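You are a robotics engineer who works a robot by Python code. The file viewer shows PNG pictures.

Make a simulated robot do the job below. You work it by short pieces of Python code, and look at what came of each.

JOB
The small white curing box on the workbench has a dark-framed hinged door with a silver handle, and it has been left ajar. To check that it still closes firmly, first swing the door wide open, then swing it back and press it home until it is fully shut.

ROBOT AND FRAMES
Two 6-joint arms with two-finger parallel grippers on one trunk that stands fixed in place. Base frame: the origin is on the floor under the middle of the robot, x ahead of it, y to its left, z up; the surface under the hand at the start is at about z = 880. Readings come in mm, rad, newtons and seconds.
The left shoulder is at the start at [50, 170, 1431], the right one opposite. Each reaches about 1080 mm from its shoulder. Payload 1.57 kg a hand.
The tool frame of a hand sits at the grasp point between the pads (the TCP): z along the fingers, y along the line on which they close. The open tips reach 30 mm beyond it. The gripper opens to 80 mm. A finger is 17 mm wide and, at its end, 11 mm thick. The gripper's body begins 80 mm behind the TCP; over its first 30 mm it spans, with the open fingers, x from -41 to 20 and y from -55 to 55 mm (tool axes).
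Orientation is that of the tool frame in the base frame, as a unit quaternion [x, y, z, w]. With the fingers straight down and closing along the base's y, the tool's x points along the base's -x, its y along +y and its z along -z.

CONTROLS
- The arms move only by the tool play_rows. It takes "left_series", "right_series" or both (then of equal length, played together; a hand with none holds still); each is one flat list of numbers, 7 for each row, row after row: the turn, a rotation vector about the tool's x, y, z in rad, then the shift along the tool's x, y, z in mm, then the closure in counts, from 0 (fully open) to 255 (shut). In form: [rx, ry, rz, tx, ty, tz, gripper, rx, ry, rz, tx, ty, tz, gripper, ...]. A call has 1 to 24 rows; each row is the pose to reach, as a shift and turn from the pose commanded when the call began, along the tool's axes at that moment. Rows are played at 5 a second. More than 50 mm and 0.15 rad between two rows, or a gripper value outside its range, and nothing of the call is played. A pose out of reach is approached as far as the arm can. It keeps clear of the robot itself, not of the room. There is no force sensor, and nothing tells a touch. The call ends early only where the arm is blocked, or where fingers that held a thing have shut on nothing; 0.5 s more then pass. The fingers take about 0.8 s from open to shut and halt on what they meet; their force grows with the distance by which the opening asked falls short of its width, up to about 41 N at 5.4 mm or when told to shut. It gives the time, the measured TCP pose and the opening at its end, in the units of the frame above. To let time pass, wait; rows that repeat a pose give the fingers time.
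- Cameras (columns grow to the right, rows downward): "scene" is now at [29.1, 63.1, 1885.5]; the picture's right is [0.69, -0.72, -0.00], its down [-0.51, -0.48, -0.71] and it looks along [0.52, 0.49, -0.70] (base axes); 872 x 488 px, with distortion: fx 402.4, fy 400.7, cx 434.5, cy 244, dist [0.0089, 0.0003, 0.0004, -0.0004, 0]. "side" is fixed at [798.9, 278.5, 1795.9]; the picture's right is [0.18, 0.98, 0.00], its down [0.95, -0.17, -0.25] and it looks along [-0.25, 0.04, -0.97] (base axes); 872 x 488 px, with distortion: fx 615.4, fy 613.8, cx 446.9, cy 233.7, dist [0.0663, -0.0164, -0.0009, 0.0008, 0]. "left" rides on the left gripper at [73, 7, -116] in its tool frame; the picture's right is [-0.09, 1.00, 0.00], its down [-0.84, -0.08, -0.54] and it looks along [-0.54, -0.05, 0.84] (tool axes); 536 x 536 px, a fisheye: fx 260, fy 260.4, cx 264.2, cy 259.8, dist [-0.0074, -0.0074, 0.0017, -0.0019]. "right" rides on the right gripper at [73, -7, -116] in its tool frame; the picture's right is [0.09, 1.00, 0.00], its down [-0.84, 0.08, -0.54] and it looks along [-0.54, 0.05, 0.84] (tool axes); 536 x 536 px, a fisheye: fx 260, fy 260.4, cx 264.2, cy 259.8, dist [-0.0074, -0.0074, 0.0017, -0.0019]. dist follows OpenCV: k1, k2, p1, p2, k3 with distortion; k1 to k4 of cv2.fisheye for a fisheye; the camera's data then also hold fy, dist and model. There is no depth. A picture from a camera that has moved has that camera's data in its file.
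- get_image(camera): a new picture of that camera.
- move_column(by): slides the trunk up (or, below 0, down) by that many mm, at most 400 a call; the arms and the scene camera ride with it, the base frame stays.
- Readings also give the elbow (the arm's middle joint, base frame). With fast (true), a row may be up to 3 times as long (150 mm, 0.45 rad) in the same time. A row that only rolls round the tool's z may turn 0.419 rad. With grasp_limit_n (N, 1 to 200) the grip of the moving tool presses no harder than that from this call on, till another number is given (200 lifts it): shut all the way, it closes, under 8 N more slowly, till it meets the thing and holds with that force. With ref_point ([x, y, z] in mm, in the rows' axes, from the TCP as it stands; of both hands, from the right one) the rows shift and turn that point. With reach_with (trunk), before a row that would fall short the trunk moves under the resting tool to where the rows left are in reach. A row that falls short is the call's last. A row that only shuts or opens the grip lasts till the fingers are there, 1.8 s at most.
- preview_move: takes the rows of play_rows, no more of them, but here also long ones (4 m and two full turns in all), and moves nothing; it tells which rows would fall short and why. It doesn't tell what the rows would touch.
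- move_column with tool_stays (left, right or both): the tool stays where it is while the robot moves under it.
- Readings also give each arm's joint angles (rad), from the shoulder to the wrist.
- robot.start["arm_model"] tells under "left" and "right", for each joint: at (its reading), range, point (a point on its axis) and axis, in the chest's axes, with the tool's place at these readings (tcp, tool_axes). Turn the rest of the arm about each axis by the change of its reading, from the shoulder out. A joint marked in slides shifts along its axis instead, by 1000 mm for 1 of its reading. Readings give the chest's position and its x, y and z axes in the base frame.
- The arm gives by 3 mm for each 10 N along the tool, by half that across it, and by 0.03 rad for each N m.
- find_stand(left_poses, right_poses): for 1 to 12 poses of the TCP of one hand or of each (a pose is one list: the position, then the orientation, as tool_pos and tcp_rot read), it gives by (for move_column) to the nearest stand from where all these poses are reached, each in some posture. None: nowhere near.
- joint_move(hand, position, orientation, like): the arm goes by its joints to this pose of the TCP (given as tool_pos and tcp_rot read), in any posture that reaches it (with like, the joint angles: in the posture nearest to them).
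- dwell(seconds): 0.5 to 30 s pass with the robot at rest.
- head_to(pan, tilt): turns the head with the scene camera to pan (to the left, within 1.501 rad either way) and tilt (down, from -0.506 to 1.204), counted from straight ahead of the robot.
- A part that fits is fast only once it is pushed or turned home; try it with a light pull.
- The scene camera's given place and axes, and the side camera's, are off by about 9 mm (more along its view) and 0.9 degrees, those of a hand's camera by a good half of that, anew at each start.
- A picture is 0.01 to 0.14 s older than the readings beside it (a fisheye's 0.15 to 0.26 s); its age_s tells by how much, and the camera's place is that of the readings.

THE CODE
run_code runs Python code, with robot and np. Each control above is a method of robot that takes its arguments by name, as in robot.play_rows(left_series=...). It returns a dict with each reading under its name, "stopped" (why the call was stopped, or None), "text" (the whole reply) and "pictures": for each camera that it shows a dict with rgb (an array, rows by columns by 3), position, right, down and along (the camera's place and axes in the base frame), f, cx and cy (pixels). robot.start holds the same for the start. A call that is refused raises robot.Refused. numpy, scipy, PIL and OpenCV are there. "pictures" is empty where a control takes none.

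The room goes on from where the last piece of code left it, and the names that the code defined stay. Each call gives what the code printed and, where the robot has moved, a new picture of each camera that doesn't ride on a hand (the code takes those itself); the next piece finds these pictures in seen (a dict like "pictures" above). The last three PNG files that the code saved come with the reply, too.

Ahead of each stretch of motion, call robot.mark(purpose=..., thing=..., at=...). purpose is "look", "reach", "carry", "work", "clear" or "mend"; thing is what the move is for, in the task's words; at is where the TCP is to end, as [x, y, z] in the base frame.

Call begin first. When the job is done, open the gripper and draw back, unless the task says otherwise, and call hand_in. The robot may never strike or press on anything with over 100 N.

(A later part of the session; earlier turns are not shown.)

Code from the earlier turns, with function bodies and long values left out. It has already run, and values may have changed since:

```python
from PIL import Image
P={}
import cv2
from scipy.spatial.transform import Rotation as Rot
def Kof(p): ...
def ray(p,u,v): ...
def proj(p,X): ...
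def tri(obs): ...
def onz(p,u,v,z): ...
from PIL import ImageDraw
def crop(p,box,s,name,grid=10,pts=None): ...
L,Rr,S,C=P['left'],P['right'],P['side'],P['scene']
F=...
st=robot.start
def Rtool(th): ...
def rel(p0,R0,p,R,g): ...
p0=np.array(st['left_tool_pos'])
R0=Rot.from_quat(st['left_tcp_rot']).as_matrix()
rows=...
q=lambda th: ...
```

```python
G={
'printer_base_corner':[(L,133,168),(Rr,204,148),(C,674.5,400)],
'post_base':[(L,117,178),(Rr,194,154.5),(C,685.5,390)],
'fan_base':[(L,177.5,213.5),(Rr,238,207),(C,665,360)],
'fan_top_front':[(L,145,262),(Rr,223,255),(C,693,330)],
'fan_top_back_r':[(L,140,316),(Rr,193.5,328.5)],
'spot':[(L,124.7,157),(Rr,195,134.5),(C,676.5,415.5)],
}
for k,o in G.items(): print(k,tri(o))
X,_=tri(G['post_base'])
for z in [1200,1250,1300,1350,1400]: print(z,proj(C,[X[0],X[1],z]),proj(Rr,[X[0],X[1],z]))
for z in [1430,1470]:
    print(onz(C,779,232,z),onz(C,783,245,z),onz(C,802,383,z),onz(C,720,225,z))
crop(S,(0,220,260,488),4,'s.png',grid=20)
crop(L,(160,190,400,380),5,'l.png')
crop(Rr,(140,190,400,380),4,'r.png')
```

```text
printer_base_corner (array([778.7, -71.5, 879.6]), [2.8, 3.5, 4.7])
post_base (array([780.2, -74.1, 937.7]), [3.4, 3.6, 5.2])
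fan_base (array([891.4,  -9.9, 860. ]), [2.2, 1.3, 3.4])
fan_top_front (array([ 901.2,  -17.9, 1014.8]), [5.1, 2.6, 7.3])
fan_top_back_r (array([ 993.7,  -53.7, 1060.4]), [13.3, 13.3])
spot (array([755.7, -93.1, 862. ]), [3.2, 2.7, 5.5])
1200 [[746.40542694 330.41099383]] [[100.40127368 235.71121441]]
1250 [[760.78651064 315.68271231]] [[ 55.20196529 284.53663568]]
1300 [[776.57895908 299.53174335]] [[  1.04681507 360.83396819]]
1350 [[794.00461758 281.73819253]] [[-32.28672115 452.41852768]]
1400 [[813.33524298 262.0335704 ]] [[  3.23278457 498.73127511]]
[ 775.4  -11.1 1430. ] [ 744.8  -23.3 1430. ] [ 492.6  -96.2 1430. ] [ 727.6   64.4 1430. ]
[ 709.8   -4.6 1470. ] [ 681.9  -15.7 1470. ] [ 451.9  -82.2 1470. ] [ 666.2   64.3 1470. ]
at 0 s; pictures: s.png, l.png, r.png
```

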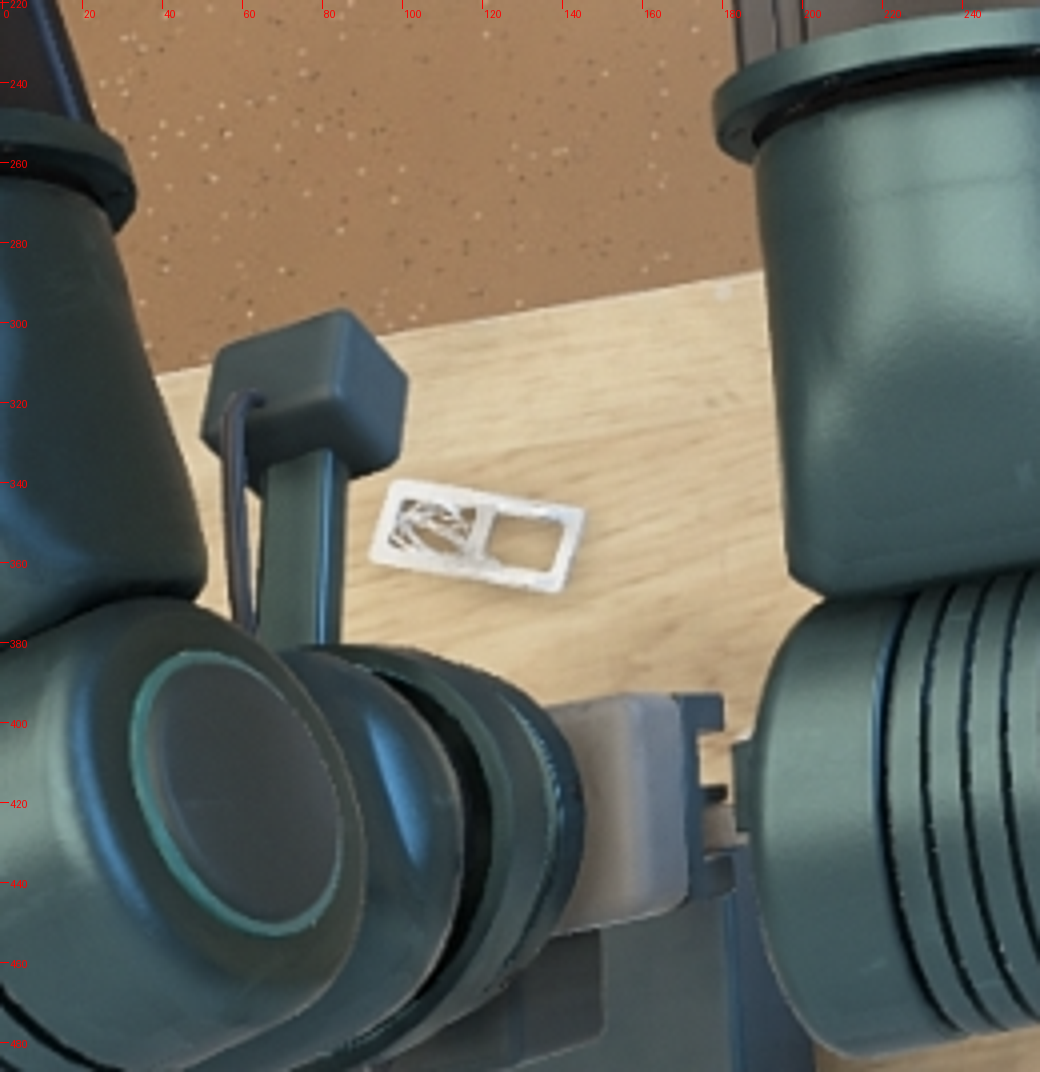

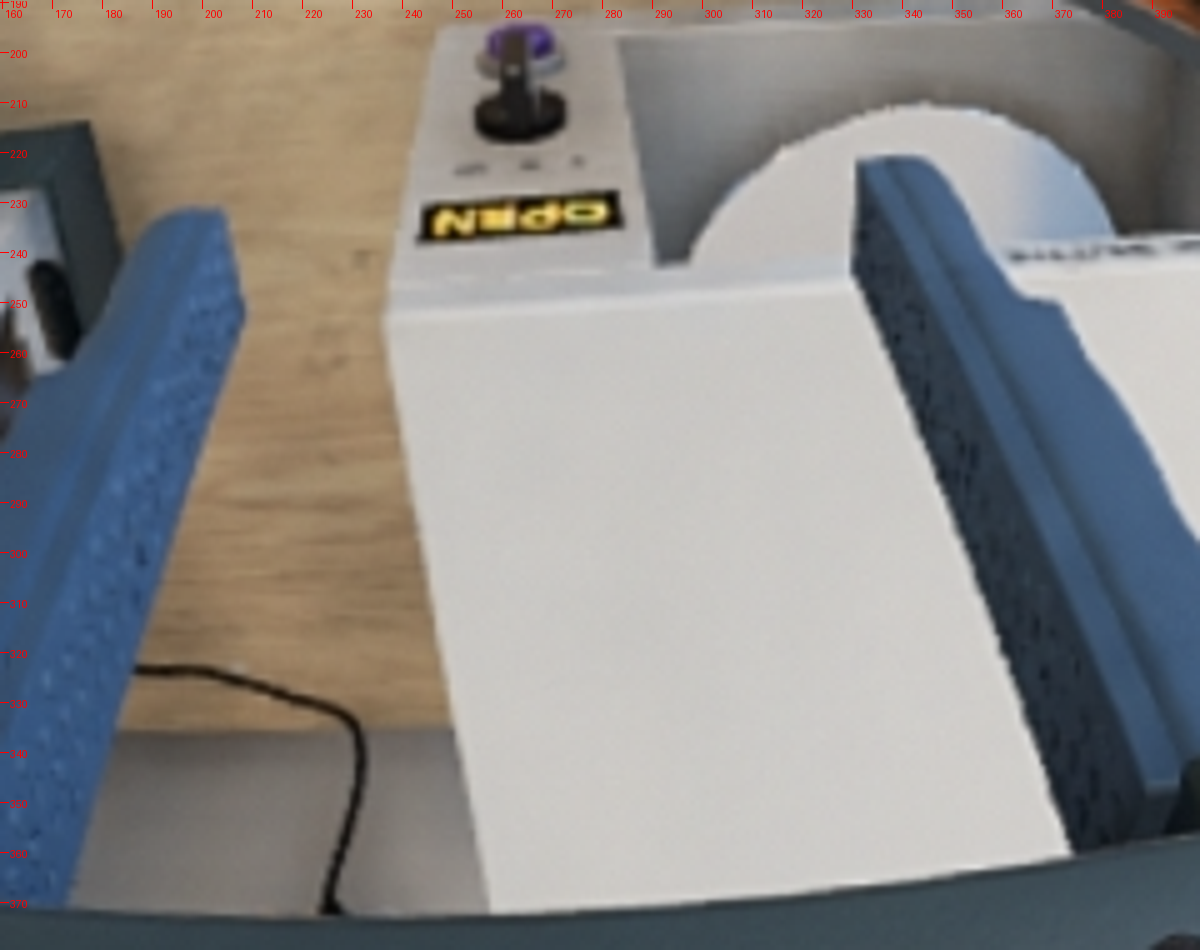

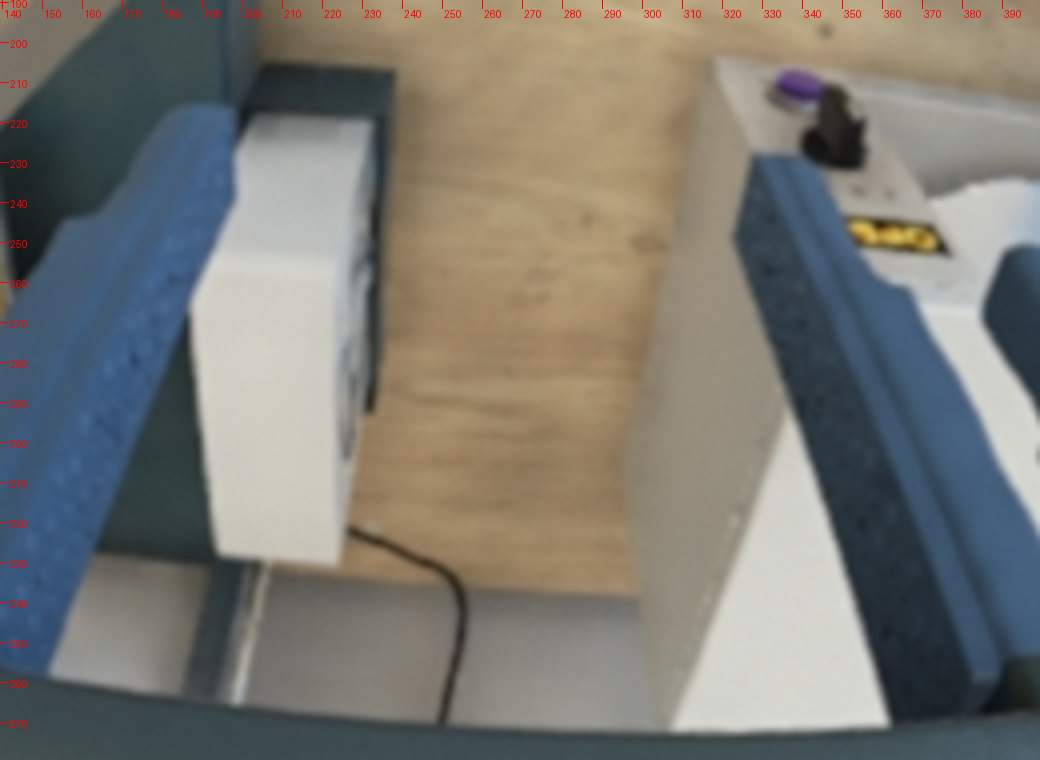

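```python
print(onz(C,783,275,1310),onz(C,820,203,1310))
def pose(r,h='left'): return np.array(r[h+'_tool_pos'],float),Rot.from_quat(r[h+'_tcp_rot']).as_matrix()
tips=np.array([[8.5,-40,30],[-8.5,-40,30],[8.5,40,30],[-8.5,40,30]])
for h,p in (('left',L),('right',Rr)):
    a,B=pose(st,h); print(proj(p,a+tips@B.T).round(1))
def ortho(p,z=876,x0=540,x1=960,y0=-300,y1=800,s=1.):
    xs=np.arange(x0,x1,s);ys=np.arange(y0,y1,s);X,Y=np.meshgrid(xs,ys,indexing='ij')
    uv=proj(p,np.stack([X.ravel(),Y.ravel(),np.full(X.size,z)],1)).reshape(X.shape+(2,)).astype(np.float32)
    return cv2.remap(p['rgb'],uv[...,0],uv[...,1],cv2.INTER_CUBIC)
Image.fromarray(np.vstack([ortho(p) for p in (L,Rr,S,C)])).save('o.png')
```

```text
[ 841.3  -65.7 1310. ] [1144.4  -72.5 1310. ]
[[198.4 228.6]
 [203.9 251.7]
 [327.3 217.8]
 [326.6 242. ]]
[[199.8 217.7]
 [200.5 241.6]
 [326.8 228.1]
 [321.6 251. ]]
at 0 s; pictures: o.png
```

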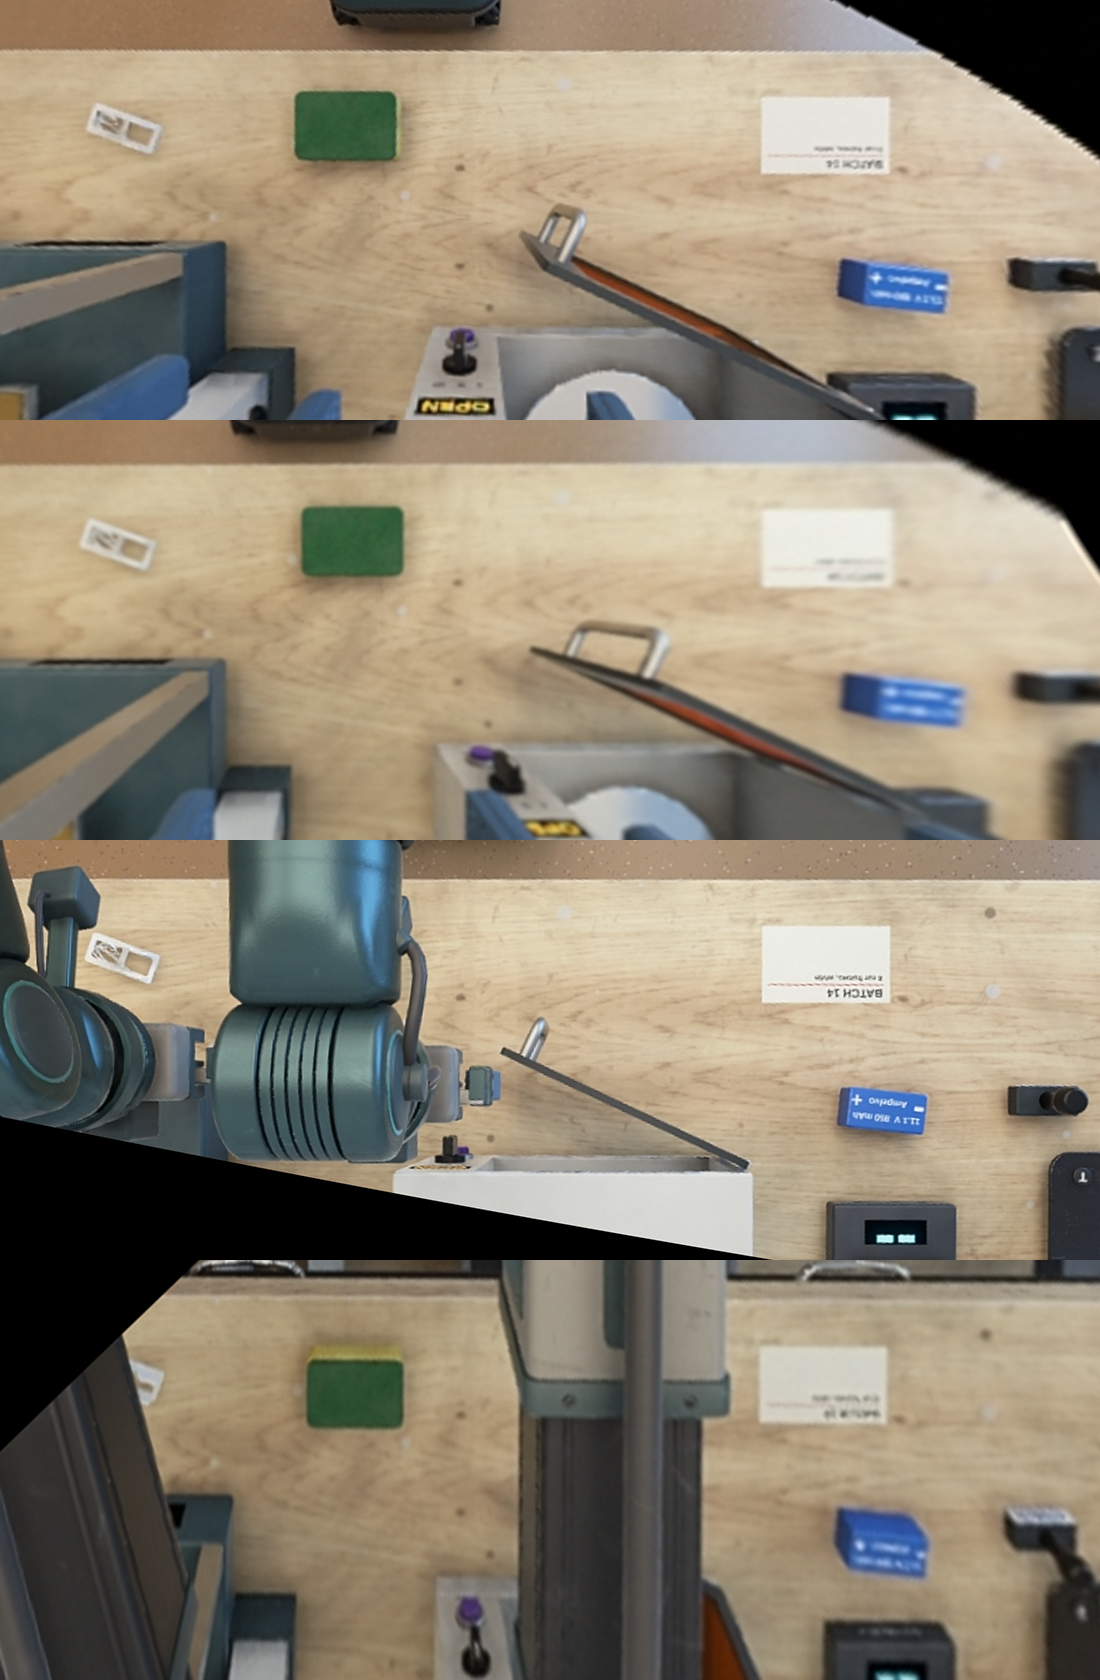

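```python
from scipy.optimize import least_squares
def corr(p,c):
    Rc=np.stack([p['right'],p['down'],p['along']],1);R2=Rc@Rot.from_rotvec(c[:3]).as_matrix()
    q=dict(p);q['position']=np.array(p['position'])+Rc@c[3:];q['right'],q['down'],q['along']=R2.T;return q
names=['left','right','side','scene']
CC={n:np.zeros(6) for n in names}
views={'L0':('left',L),'R0':('right',Rr),'S0':('side',S),'C0':('scene',C)}
def V(k): return corr(views[k][1],CC[views[k][0]])
def patch(p,x,y,z,h):
    im=ortho(p,z,x-h,x+h+.5,y-h,y+h+.5).astype(np.float32).mean(2)
    return cv2.GaussianBlur(im,(0,0),1.5)-cv2.GaussianBlur(im,(0,0),8)
def match(ref,k,x,y,z=876,h=18,s=14):
    T=patch(V(ref),x,y,z,h+s)[s:-s,s:-s];I=patch(V(k),x,y,z,h+s)
    m=cv2.matchTemplate(I,T,cv2.TM_CCOEFF_NORMED);i,j=np.unravel_index(m.argmax(),m.shape)
    if not(0<i<2*s and 0<j<2*s): return None,0
    di=.5*(m[i-1,j]-m[i+1,j])/(m[i-1,j]-2*m[i,j]+m[i+1,j]);dj=.5*(m[i,j-1]-m[i,j+1])/(m[i,j-1]-2*m[i,j]+m[i,j+1])
    return proj(V(k),[x+i+di-s,y+j+dj-s,z])[0],float(m.max())
tp={'sp1':(624,264),'k1':(708,160),'sp2':(736,104),'k2':(806,160),'k3':(843,190),'sp3':(757,-87),'c1':(637,461),'c2':(637,589),'c3':(714,461),'c4':(714,589),'sp4':(702,694),'txt':(700,550),'frame':(668,-175)}
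OBS={};TAB=set()
for n,(x,y) in tp.items():
    o={'L0':proj(V('L0'),[x,y,876])[0]};sc={}
    for k in ('R0','S0','C0'):
        uv,s_=match('L0',k,x,y);sc[k]=round(s_,2)
        if s_>0.72:o[k]=uv
    print(n,sc)
    if len(o)>1:OBS[n]=o;TAB.add(n)
TAB.discard('frame')
idm={id(L):'L0',id(Rr):'R0',id(S):'S0',id(C):'C0'}
for n in ('door_top_free','door_bot_free','h_top','h_bot','box_TL','box_TR','box_BR'):
    OBS[n]={idm[id(p)]:np.array([u,v]) for p,u,v in F[n]}
OBS['door_top_free']['S0']=np.array([389.0,368.5]);OBS['h_top']['S0']=np.array([411.8,345.5]);OBS['h_bot']['S0']=np.array([414.5,349.5])
OBS['post_base']={idm[id(p)]:np.array([u,v]) for p,u,v in G['post_base']}
a,B=pose(st,'left');a2,B2=pose(st,'right')
FIX=[('L0',a+B@[0,-40,30],[206.1,241.5]),('L0',a+B@[0,40,30],[330.5,232.1]),('R0',a2+B2@[0,-40,30],[198.1,227]),('R0',a2+B2@[0,40,30],[325.3,238.5])]
def BA():
    global PT,zt
    ks=list(OBS);X0=np.array([tri([(V(k),*uv) for k,uv in OBS[n].items()])[0] for n in ks])
    def res(x):
        c={n:x[6*i:6*i+6] for i,n in enumerate(names)};z=x[24];X=x[25:].reshape(-1,3);r=[]
        vv={k:corr(p,c[n]) for k,(n,p) in views.items()}
        for k in views:
            ii=[i for i,n in enumerate(ks) if k in OBS[n]]
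            if ii:
                w=np.array([.4 if ks[i] in TAB else .9 for i in ii])[:,None]
                r+=list(((proj(vv[k],X[ii])-np.array([OBS[ks[i]][k] for i in ii]))/w).ravel())
        r+=[(X[i,2]-z)/.5 for i,n in enumerate(ks) if n in TAB]
        for k,Y,uv in FIX:r+=list((proj(vv[k],Y)[0]-uv)/1.5)
        for n in names:
            f=.55 if n in('left','right') else 1
            r+=list(c[n][:3]/(.009*f))+list(c[n][3:]/(np.array([5,5,8])*f))
        r.append((z-880)/5)
        return np.array(r)
    s=least_squares(res,np.r_[np.concatenate([CC[n] for n in names]),878,X0.ravel()],loss='soft_l1',f_scale=2,x_scale='jac')
    for i,n in enumerate(names):CC[n]=s.x[6*i:6*i+6];print(n,np.degrees(CC[n][:3]).round(2),CC[n][3:].round(1))
    zt=s.x[24];PT=dict(zip(ks,s.x[25:].reshape(-1,3)));sd=np.sqrt(np.diag(np.linalg.inv(s.jac.T@s.jac)))[25:].reshape(-1,3)
    print('zt',zt,'rms',np.sqrt((s.fun**2).mean()))
    for i,n in enumerate(ks):
        if n not in TAB:print(n,PT[n].round(1),sd[i].round(1))
BA()
zd=PT['door_top_free'][2]
print('hinge',onz(V('S0'),571.7,419.6,zd))
```

```text
sp1 {'R0': 0.95, 'S0': 0.97, 'C0': 0.4}
k1 {'R0': 0.98, 'S0': 0.98, 'C0': 0.96}
sp2 {'R0': 0.96, 'S0': 0, 'C0': 0.47}
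k2 {'R0': 0.97, 'S0': 0.37, 'C0': 0}
k3 {'R0': 0.93, 'S0': 0.95, 'C0': 0.89}
sp3 {'R0': 0.97, 'S0': 0.34, 'C0': 0}
c1 {'R0': 0.97, 'S0': 0.99, 'C0': 0.98}
c2 {'R0': 0.96, 'S0': 0.99, 'C0': 0.99}
c3 {'R0': 0.97, 'S0': 0.99, 'C0': 0.98}
c4 {'R0': 0.92, 'S0': 0.98, 'C0': 0.96}
sp4 {'R0': 0.89, 'S0': 0.96, 'C0': 0.96}
txt {'R0': 0.9, 'S0': 0.95, 'C0': 0.91}
frame {'R0': 0.94, 'S0': 0.94, 'C0': 0}
left [-0.04 -0.15 -0.23] [-2.2 -0.8 -2.5]
right [ 0.   -0.23  0.03] [1.  0.9 3.7]
side [-0.37 -0.13 -0.  ] [-1.4  3.   0.9]
scene [ 0.13  0.23 -0.4 ] [ 1.5 -0.9 -3.3]
zt 878.1158098686959 rms 0.28663202284887196
frame [ 666.6 -177.   882.4] [2.1 5.  9. ]
door_top_free [ 766.8  213.5 1065.9] [1.2 1.1 2.8]
door_bot_free [766.4 213.3 910.1] [1.8 2.1 6.4]
h_top [ 742.6  241.4 1027.1] [1.3 1.3 3.1]
h_bot [743.  240.4 946.6] [1.5 1.4 4. ]
box_TL [ 863.4  409.  1079. ] [1.9 2.1 2.9]
box_TR [ 863.2  131.4 1080.3] [1.8 1.1 3.3]
box_BR [860.  132.4 892.8] [2.6 1.4 5.6]
post_base [779.4 -73.2 951.1] [1.8 1.9 4.3]
hinge [ 857.9  407.5 1065.9]
at 0 s; pictures: none, as the robot has not moved
```

```python
H=np.array([857.9,407.5]);th0=np.radians(25.15);hb=np.array([742.8,241.0])
cmd_p,cmd_R=pose(st)
def play(poses,**kw):
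    global cmd_p,cmd_R,last
    rows=[]
    for p,R_,g in poses: rows+=rel(cmd_p,cmd_R,p,R_,g)
    last=robot.play_rows(left_series=[float(x) for x in rows],**kw)
    cmd_p,cmd_R=np.array(poses[-1][0],float),poses[-1][1]
    print(last['text']);a,B=pose(last)
    print('err',(a-cmd_p).round(1),Rot.from_matrix(cmd_R.T@B).as_rotvec().round(3))
    return last
ss=lambda t:3*t*t-2*t**3
robot.mark(purpose='reach',thing='silver handle of the curing box door',at=[742.8,241.0,1016])
tgt=np.array([*hb,cmd_p[2]]);pa=cmd_p.copy()
r=play([(pa+(tgt-pa)*ss(i/6),Rtool(th0*ss(i/6)),round(96*i/6)) for i in range(1,7)])
L1=robot.get_image(camera='left')['pictures']['left'];views['L1']=('left',L1)
crop(V('L1'),(170,90,430,290),5,'l.png',pts=[PT[k] for k in('h_top','h_bot','door_top_free','door_bot_free','box_TL','box_TR')]+[[*H,1066]])
Image.fromarray(L1['rgb']).resize((1072,1072),Image.LANCZOS).save('l2.png')
```

```text
time: 1.8
left_tool_pos: [742.2, 241.1, 1208.3]
left_tcp_rot: [0.218, 0.976, 0.0, 0.002]
left_grip_width: 50.1
left_joint angles: [0.103, 0.0, 0.124, 0.169, 0.002, -1.567, -0.545]
left_elbow: [641.6, 231.8, 1431.6]
right_tool_pos: [783.4, 27.9, 1209.0]
right_tcp_rot: [-0.001, 1.0, -0.001, -0.001]
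right_grip_width: 80.0
right_joint angles: [-0.264, 0.0, 0.15, 0.206, 0.0, -1.571, 0.264]
right_elbow: [680.5, 1.7, 1430.4]
left joints allow a turn about the tool's z of: [2.443, -3.491]
trunk travel left (down, up): [-936.0, 34.0]
chest position: [2.9, 1.4, 1430.0]
chest axes: [[1.0, 0.0, -0.0017], [0.0, 1.0, -0.0004], [0.0017, 0.0004, 1.0]]
head pan, tilt: [0.761, 0.777]
err [-0.6  0.1 -1.2] [-0.001 -0.004  0.001]
at 2 s; pictures: scene, side, l.png, l2.png
```

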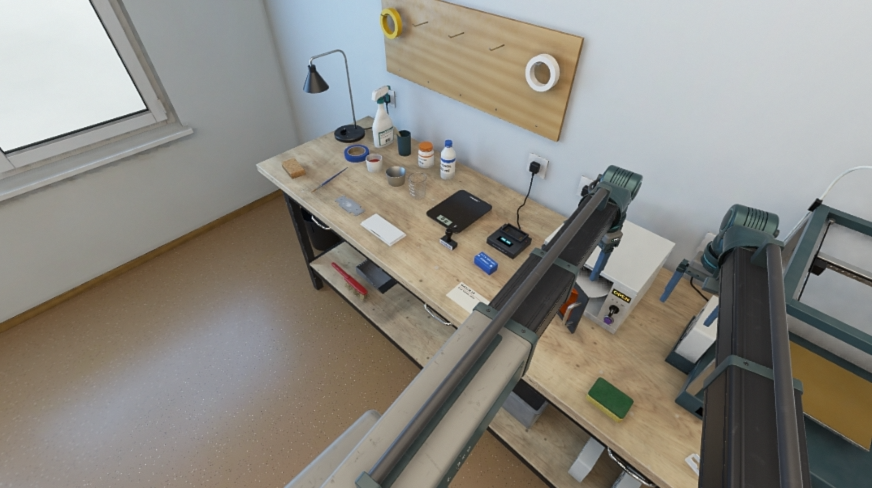

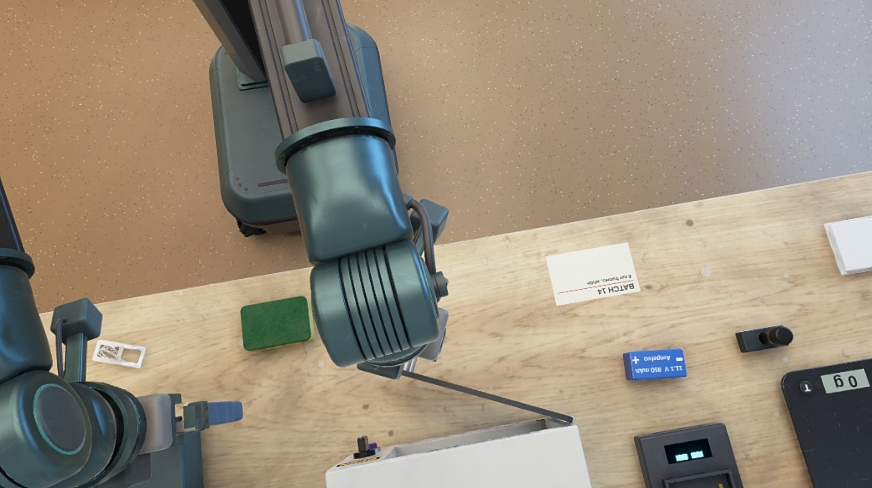

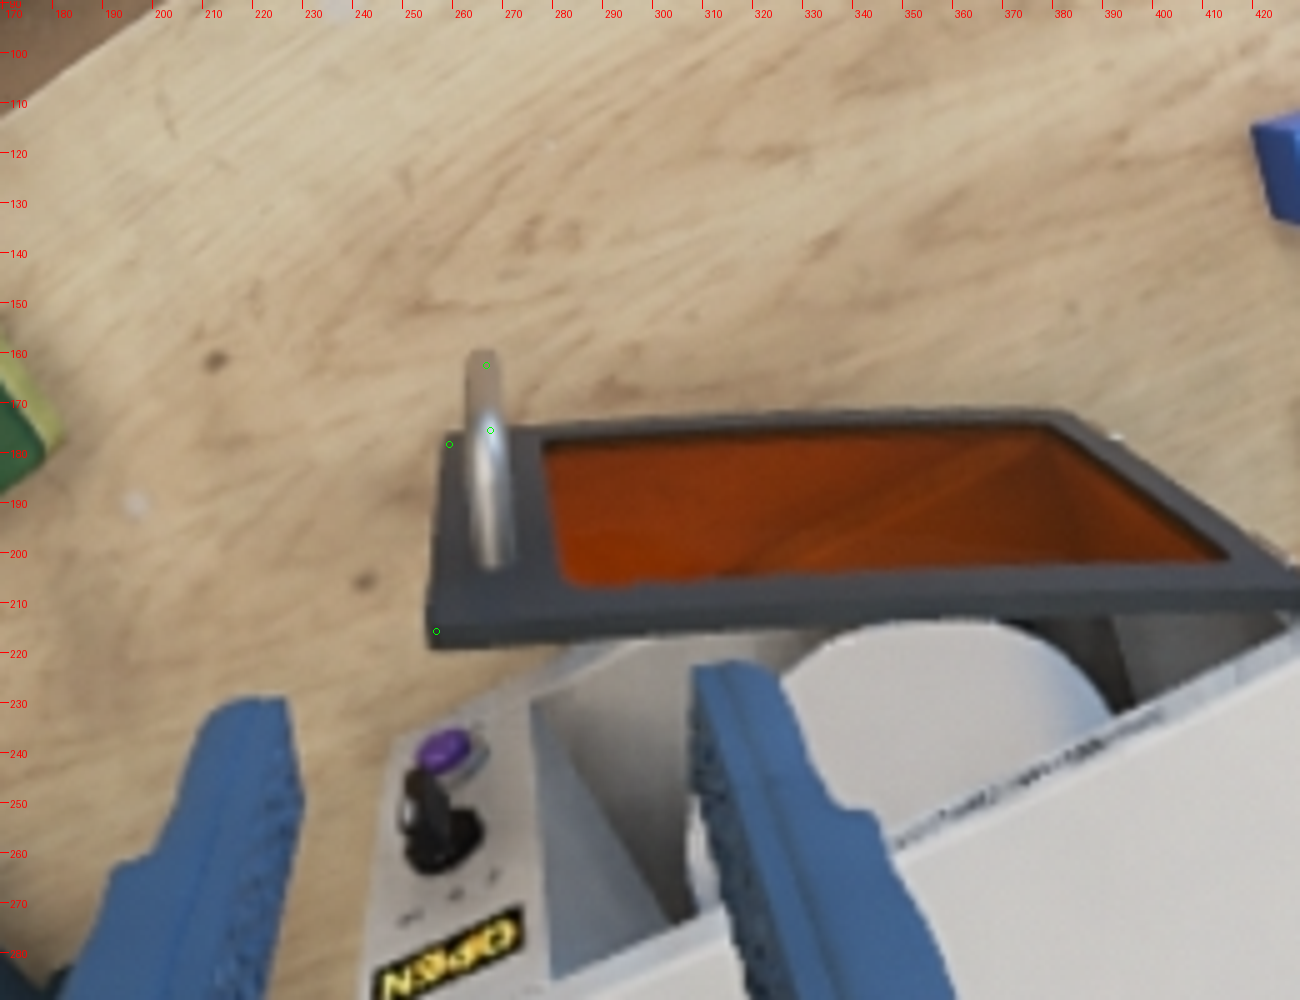

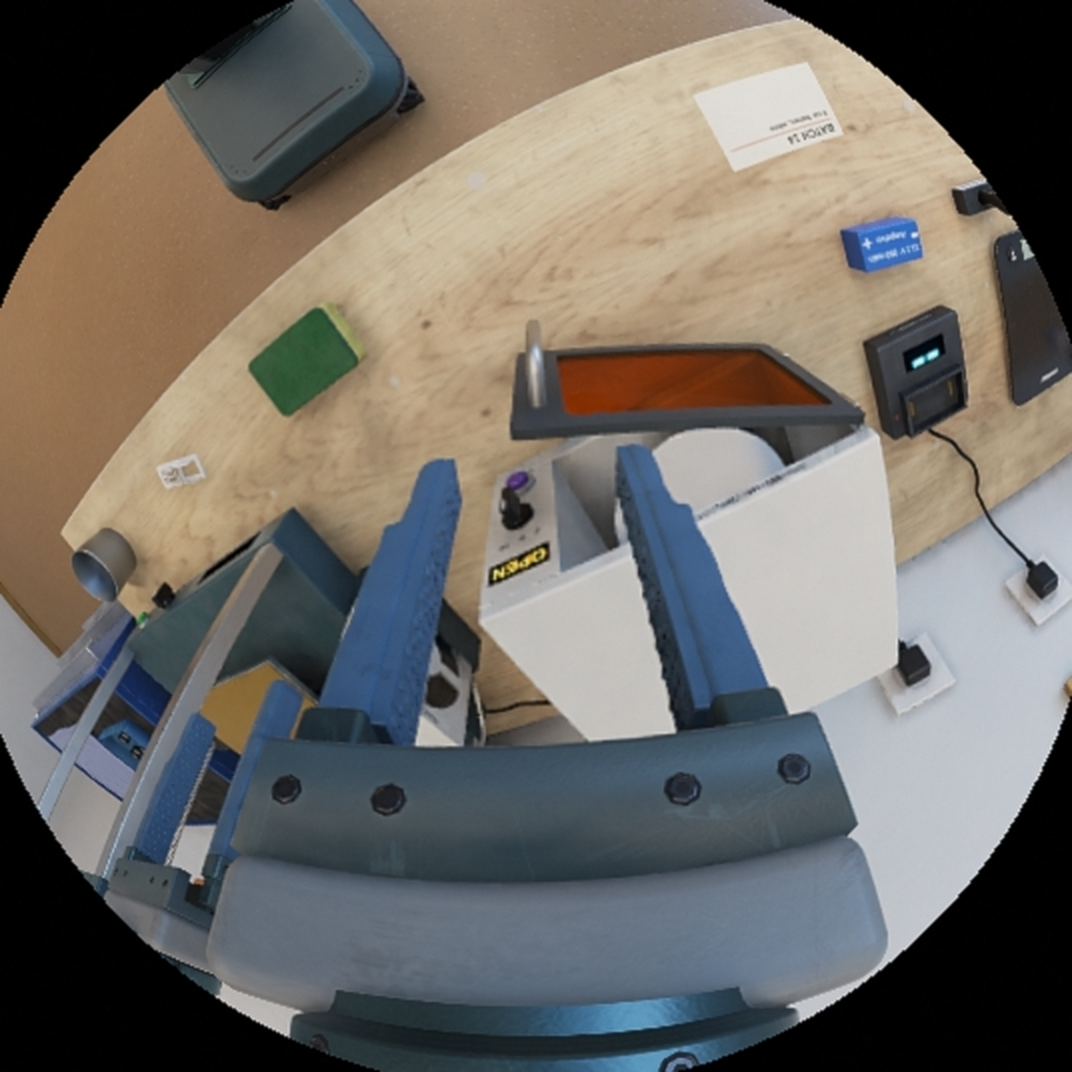

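```python
views['S1']=('side',seen['side']);views['C1']=('scene',seen['scene'])
r=robot.move_column(by=-192);print(r['text']);last=r
cmd_p=cmd_p+[0,0,-192]
L2=robot.get_image(camera='left')['pictures']['left'];views['L2']=('left',L2)
a,B=pose(r)
crop(V('L2'),(170,150,430,370),5,'l.png',pts=[PT[k] for k in('h_top','h_bot','door_top_free','door_bot_free','box_TL','box_TR')]+[[*H,1066]])
Image.fromarray(L2['rgb']).resize((1072,1072),Image.LANCZOS).save('l2.png')
R2=robot.get_image(camera='right')['pictures']['right'];views['R2']=('right',R2)
Image.fromarray(R2['rgb']).resize((1072,1072),Image.LANCZOS).save('r.png')
```

```text
time: 4.5
left_tool_pos: [741.6, 241.6, 1015.8]
left_tcp_rot: [0.218, 0.976, 0.0, 0.002]
left_grip_width: 50.1
left_joint angles: [0.103, 0.0, 0.124, 0.169, 0.0, -1.567, -0.543]
left_elbow: [639.6, 231.8, 1236.8]
right_tool_pos: [781.9, 28.8, 1016.2]
right_tcp_rot: [-0.001, 1.0, -0.001, -0.001]
right_grip_width: 80.0
right_joint angles: [-0.265, 0.0, 0.15, 0.206, 0.0, -1.571, 0.265]
right_elbow: [680.5, -0.8, 1236.9]
trunk travel left (down, up): [-744.0, 226.0]
chest position: [1.3, -0.1, 1237.7]
chest axes: [[1.0, 0.0, -0.0016], [0.0, 1.0, -0.0004], [0.0016, 0.0004, 1.0]]
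head pan, tilt: [0.761, 0.777]
at 5 s; pictures: scene, side, l.png, l2.png, r.png
```

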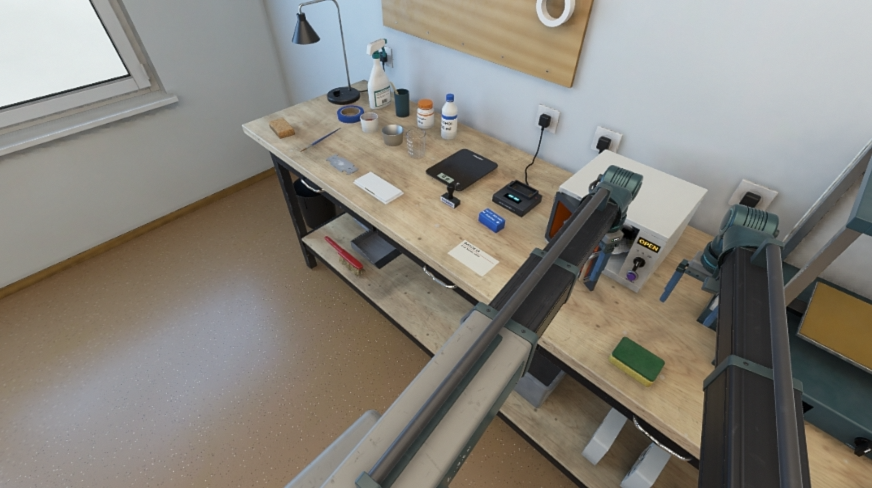

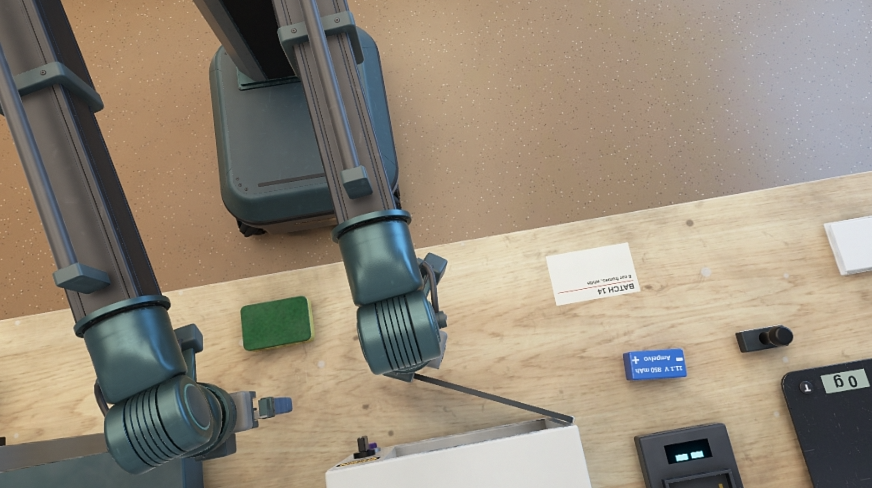

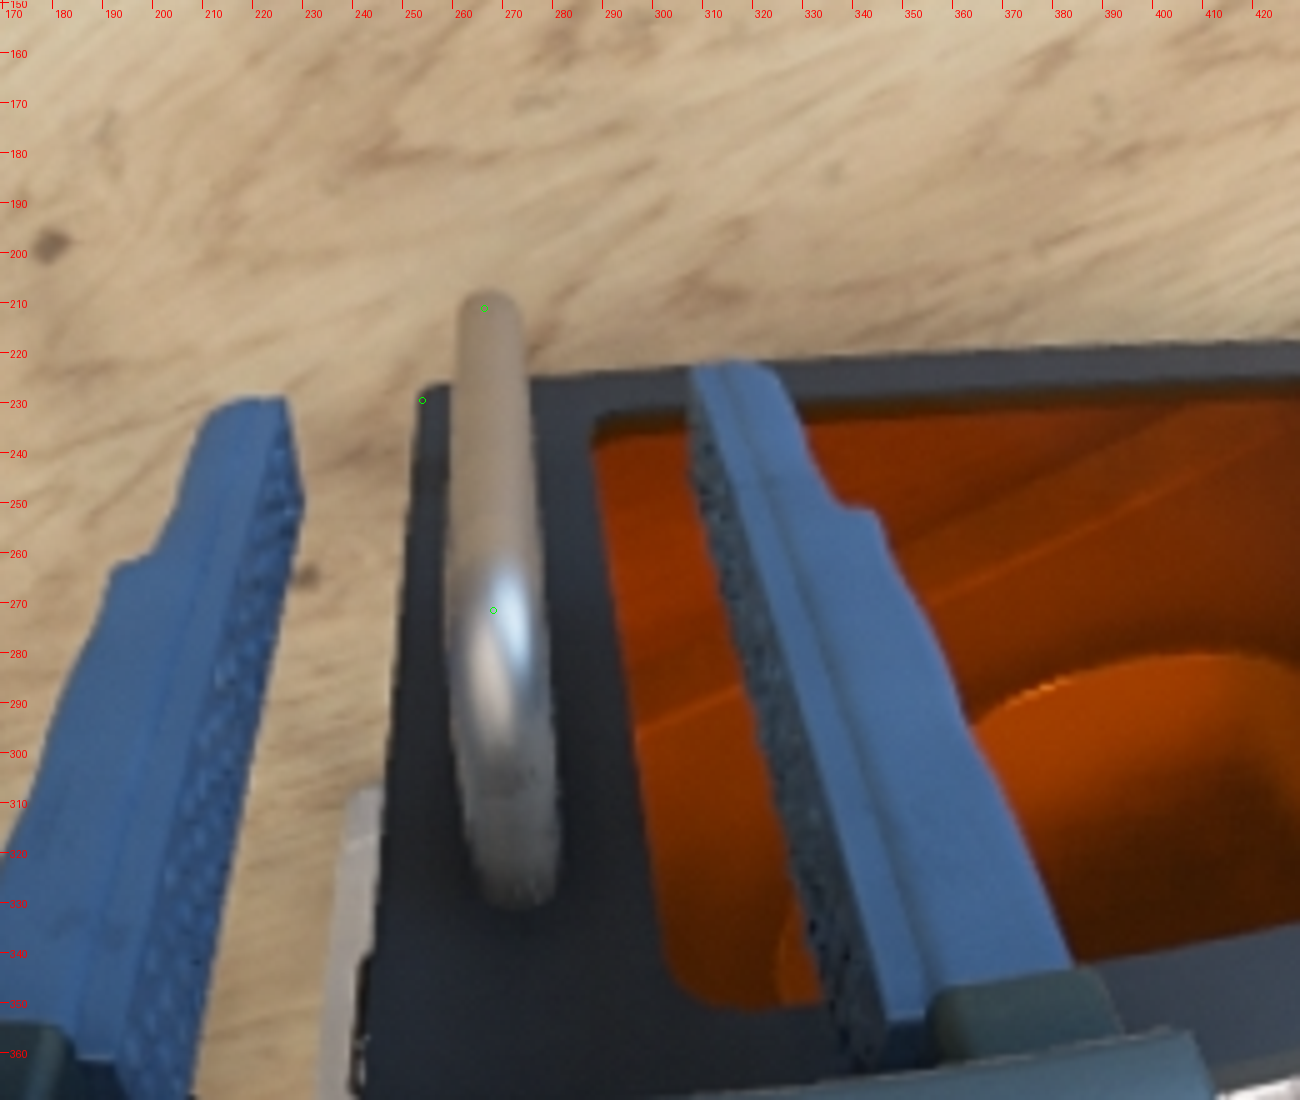

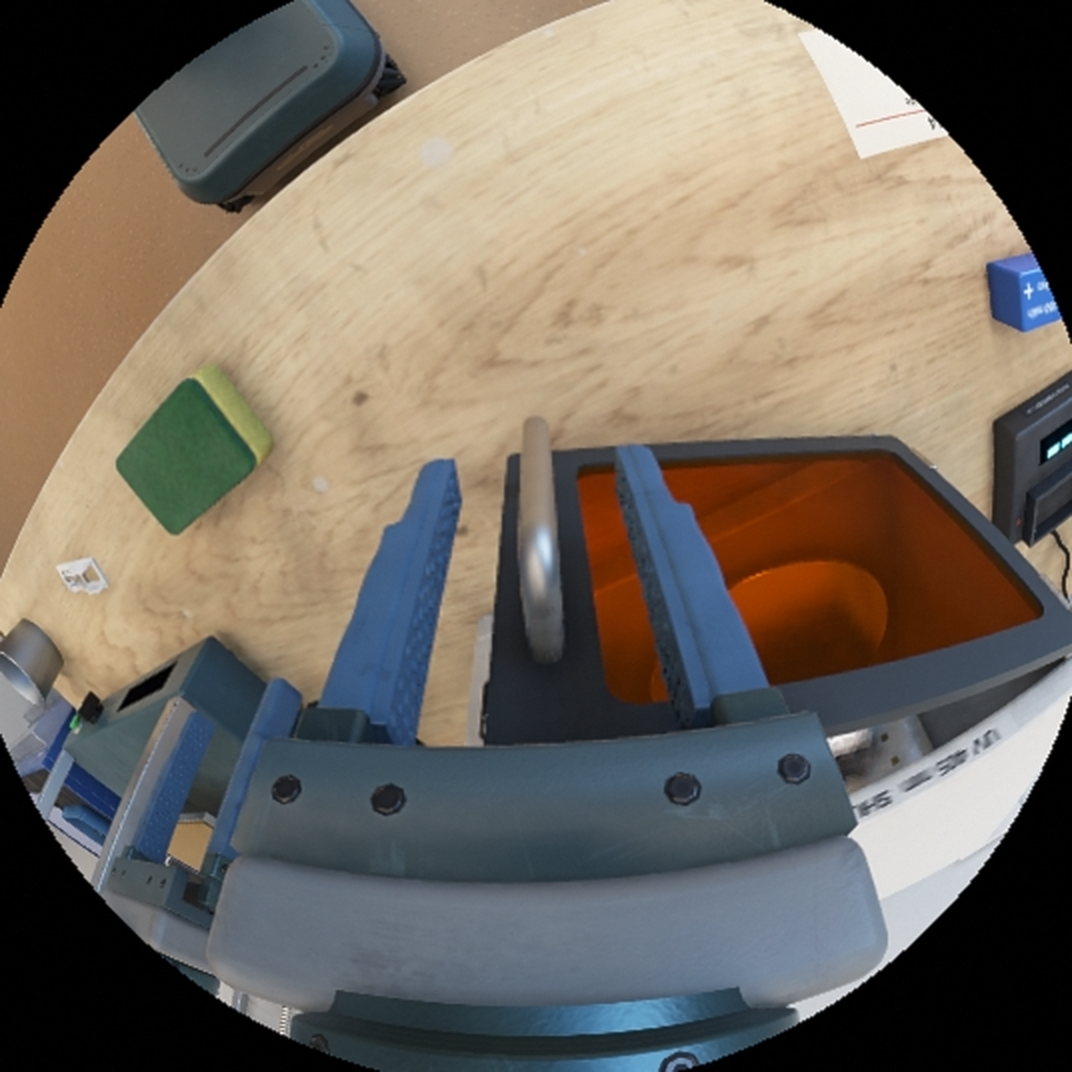

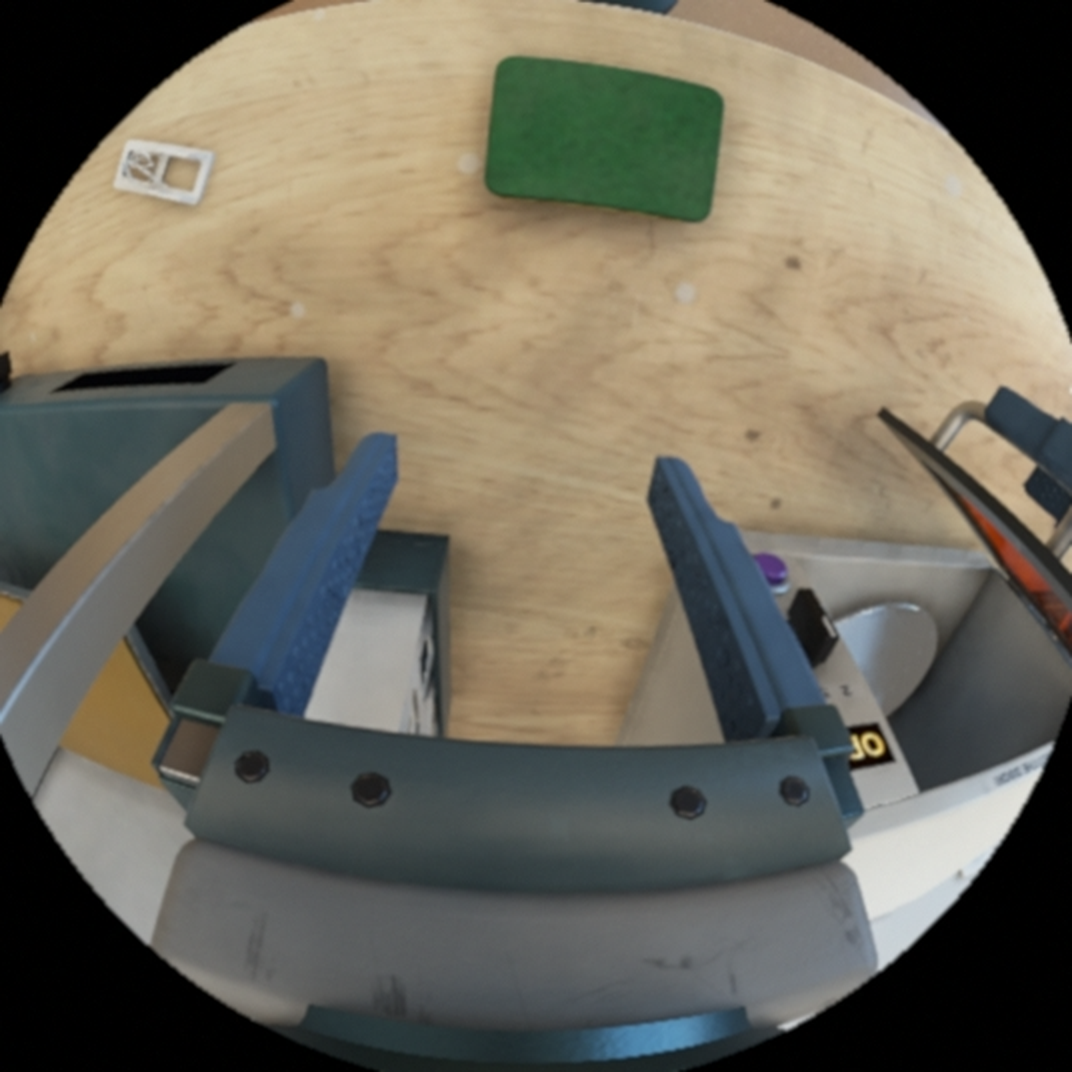

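```python
views['C2']=('scene',seen['scene'])
for n in list(TAB):
    x,y,z=onz(V('L0'),*OBS[n]['L0'],zt)
    for k in('L1','L2','R2','S1','C2'):
        uv,s_=match('L0',k,x,y,z=zt,s=8)
        if s_>.85:OBS[n][k]=uv
    print(n,list(OBS[n]))
OBS['door_top_free']['L1']=np.array([255,216]);OBS['box_TL']['L1']=np.array([439,216]);OBS['box_TR']['L1']=np.array([240,310.5])
BA()
zd=PT['door_top_free'][2];print('hinge',onz(V('S0'),571.7,419.6,zd))
crop(V('L1'),(370,160,450,230),12,'l.png',pts=[[*H,z] for z in (905,930,1040,1066)])
def dpose(th,H,off,z):
    R_=Rtool(th);return np.array([*H,z])+R_@np.array([off[0],off[1],0]),R_
a,B=pose(last)
off=(Rtool(th0).T@(np.array([*hb,0])-[*H,0]))[:2];print(off)
rows=[]
for t in (25.15,40,55,70,85,100,110,60,20,-2): rows+=rel(cmd_p,cmd_R,*dpose(np.radians(t),H,off,cmd_p[2]),96)
print(robot.preview_move(left_series=[float(x) for x in rows])['text'])
```

```text
k2 ['L0', 'R0', 'R2', 'S1', 'C2']
txt ['L0', 'R0', 'S0', 'C0', 'L1', 'S1', 'C2']
c1 ['L0', 'R0', 'S0', 'C0', 'L1', 'S1', 'C2']
sp1 ['L0', 'R0', 'S0', 'L1', 'L2']
sp4 ['L0', 'R0', 'S0', 'C0', 'S1', 'C2']
sp3 ['L0', 'R0', 'L1', 'L2', 'R2']
k3 ['L0', 'R0', 'S0', 'C0', 'R2', 'S1', 'C2']
c4 ['L0', 'R0', 'S0', 'C0', 'L1', 'S1', 'C2']
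k1 ['L0', 'R0', 'S0', 'C0', 'L1', 'L2', 'R2', 'C2']
c2 ['L0', 'R0', 'S0', 'C0', 'L1', 'S1', 'C2']
c3 ['L0', 'R0', 'S0', 'C0', 'L1', 'L2', 'S1', 'C2']
sp2 ['L0', 'R0', 'L1', 'L2', 'R2']
left [-0.41  0.18 -0.38] [-3.5 -1.7 -4.9]
right [-0.66 -0.07 -0.17] [ 1.1 -1.5  0.3]
side [-0.68 -0.01 -0.35] [-4.4 -2.1  0.9]
scene [-0.05 -0.03 -0.57] [ 7.  -6.2 -4.9]
zt 881.240984029855 rms 0.48493125947292937
frame [ 669.1 -177.4  882. ] [1.8 4.7 8.4]
door_top_free [ 765.6  213.  1069.5] [0.9 0.7 2. ]
door_bot_free [766.5 213.6 913.2] [1.5 1.9 6.2]
h_top [ 741.9  241.  1030. ] [0.9 1.  2.7]
h_bot [742.9 240.3 949.8] [1.  1.1 3.5]
box_TL [ 861.3  408.6 1083.3] [1.2 1.2 2.2]
box_TR [ 862.3  131.9 1084.9] [1.3 0.9 2.4]
box_BR [860.3 133.3 896.9] [2.4 1.2 5.2]
post_base [780.5 -72.2 954.7] [1.8 1.7 4. ]
hinge [ 856.   407.2 1069.5]
[  33.42756601 -199.63180566]
every row is in reach
at 5 s; pictures: scene, side, l.png
```

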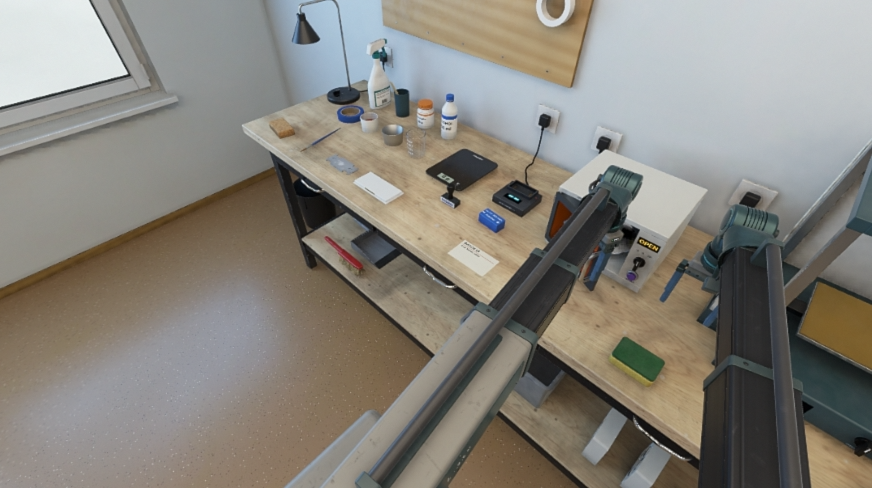

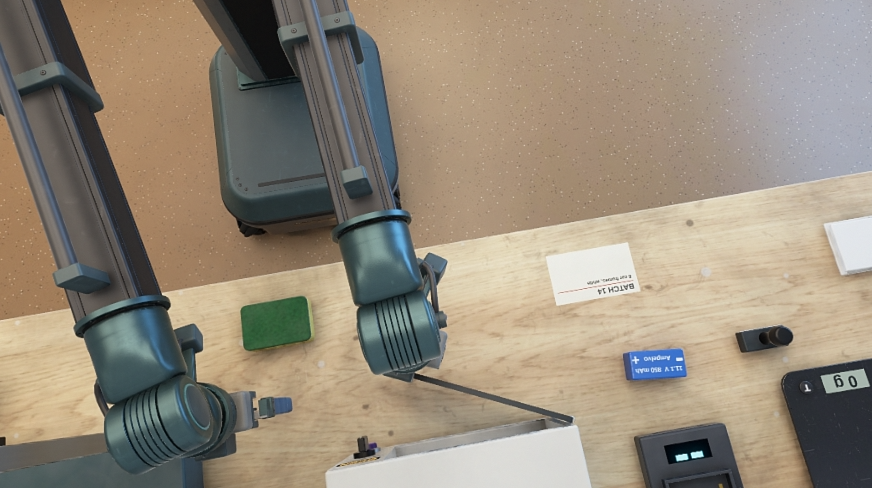

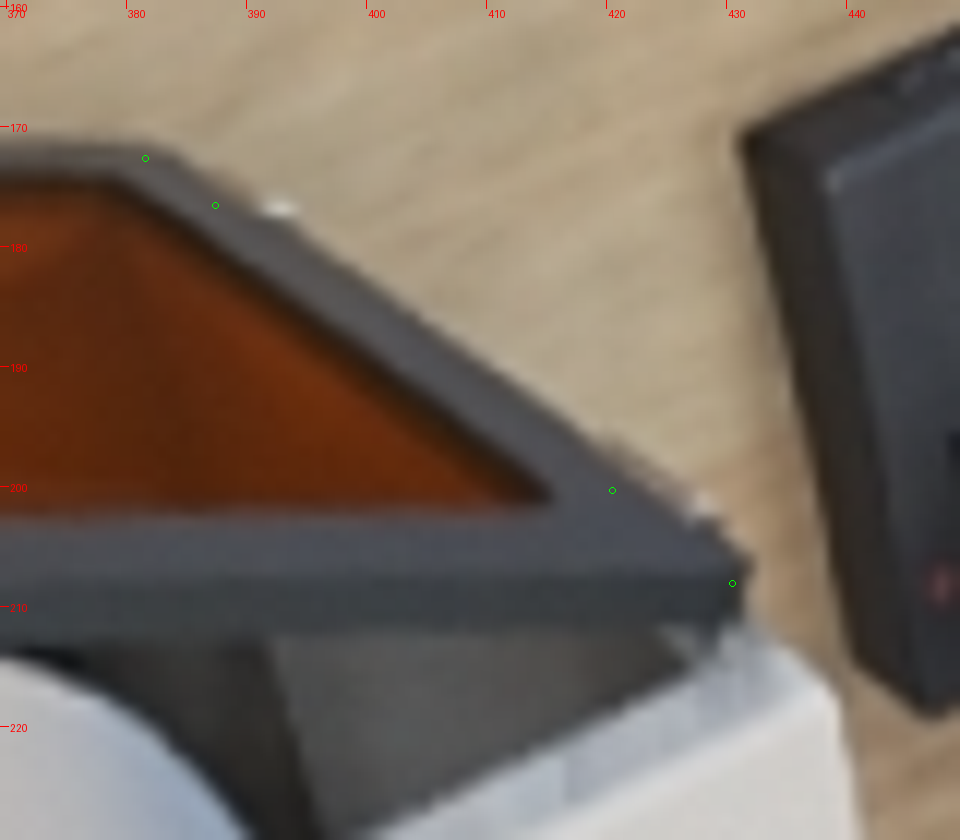

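```python
H=np.array([856.2,408.3]);cmd_p=np.array([741.9,241.2,1016.]);cmd_R=Rtool(th0)
off=(cmd_R.T@(cmd_p-[*H,1016]))[:2];print(off)
robot.mark(purpose='reach',thing='silver handle of the curing box door',at=[741.9,241.2,1016])
r=play([(cmd_p.copy(),cmd_R,255)],grasp_limit_n=15)
L3=robot.get_image(camera='left')['pictures']['left']
crop(L3,(170,150,430,370),4,'l0.png')
if 5<r['left_grip_width']<14:
    t1=np.radians(88)
    robot.mark(purpose='work',thing='curing box door, swing it wide open',at=[float(v) for v in dpose(t1,H,off,1016)[0]])
    r=play([(*dpose(th0+(t1-th0)*ss(i/14),H,off,1016),255) for i in range(1,15)])
    L4=robot.get_image(camera='left')['pictures']['left']
    crop(L4,(170,150,430,370),4,'l.png')
    Image.fromarray(L4['rgb']).resize((1072,1072),Image.LANCZOS).save('l2.png')
```

```text
[  32.44841369 -199.83493301]
time: 8.1
left_tool_pos: [742.0, 241.5, 1015.7]
left_tcp_rot: [0.217, 0.976, -0.001, -0.002]
left_grip_width: 9.9
left_joint angles: [0.101, 0.0, 0.124, 0.171, -0.002, -1.573, -0.541]
left_elbow: [643.2, 231.1, 1234.3]
right_tool_pos: [782.2, 28.6, 1016.1]
right_tcp_rot: [-0.001, 1.0, -0.001, -0.001]
right_grip_width: 80.0
right_joint angles: [-0.264, 0.0, 0.15, 0.206, 0.0, -1.571, 0.264]
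right_elbow: [680.5, -0.8, 1236.9]
left joints allow a turn about the tool's z of: [2.443, -3.491]
trunk travel left (down, up): [-744.0, 226.0]
chest position: [1.4, -0.1, 1237.6]
chest axes: [[1.0, 0.0, -0.0017], [0.0, 1.0, -0.0004], [0.0017, 0.0004, 1.0]]
head pan, tilt: [0.761, 0.777]
err [ 0.1  0.3 -0.3] [ 0.003  0.003 -0.001]
time: 11.2
left_tool_pos: [654.1, 436.3, 1016.1]
left_tcp_rot: [0.696, 0.718, -0.002, 0.001]
left_grip_width: 9.9
left_joint angles: [0.414, 0.0, 0.106, 0.15, 0.003, -1.571, -1.953]
left_elbow: [564.0, 393.5, 1239.1]
right_tool_pos: [782.1, 29.0, 1016.3]
right_tcp_rot: [-0.001, 1.0, -0.001, -0.001]
right_grip_width: 80.0
right_joint angles: [-0.264, 0.0, 0.15, 0.206, 0.0, -1.571, 0.264]
right_elbow: [680.5, -0.8, 1236.9]
left joints allow a turn about the tool's z of: [1.047, -4.887]
trunk travel left (down, up): [-744.0, 226.0]
chest position: [1.6, 1.7, 1238.4]
chest axes: [[1.0, 0.0, -0.0014], [0.0, 1.0, -0.0009], [0.0014, 0.0009, 1.0]]
head pan, tilt: [0.761, 0.777]
err [-1.3  2.5  0.1] [ 0.001 -0.004  0.004]
at 11 s; pictures: scene, side, l0.png, l.png, l2.png
```

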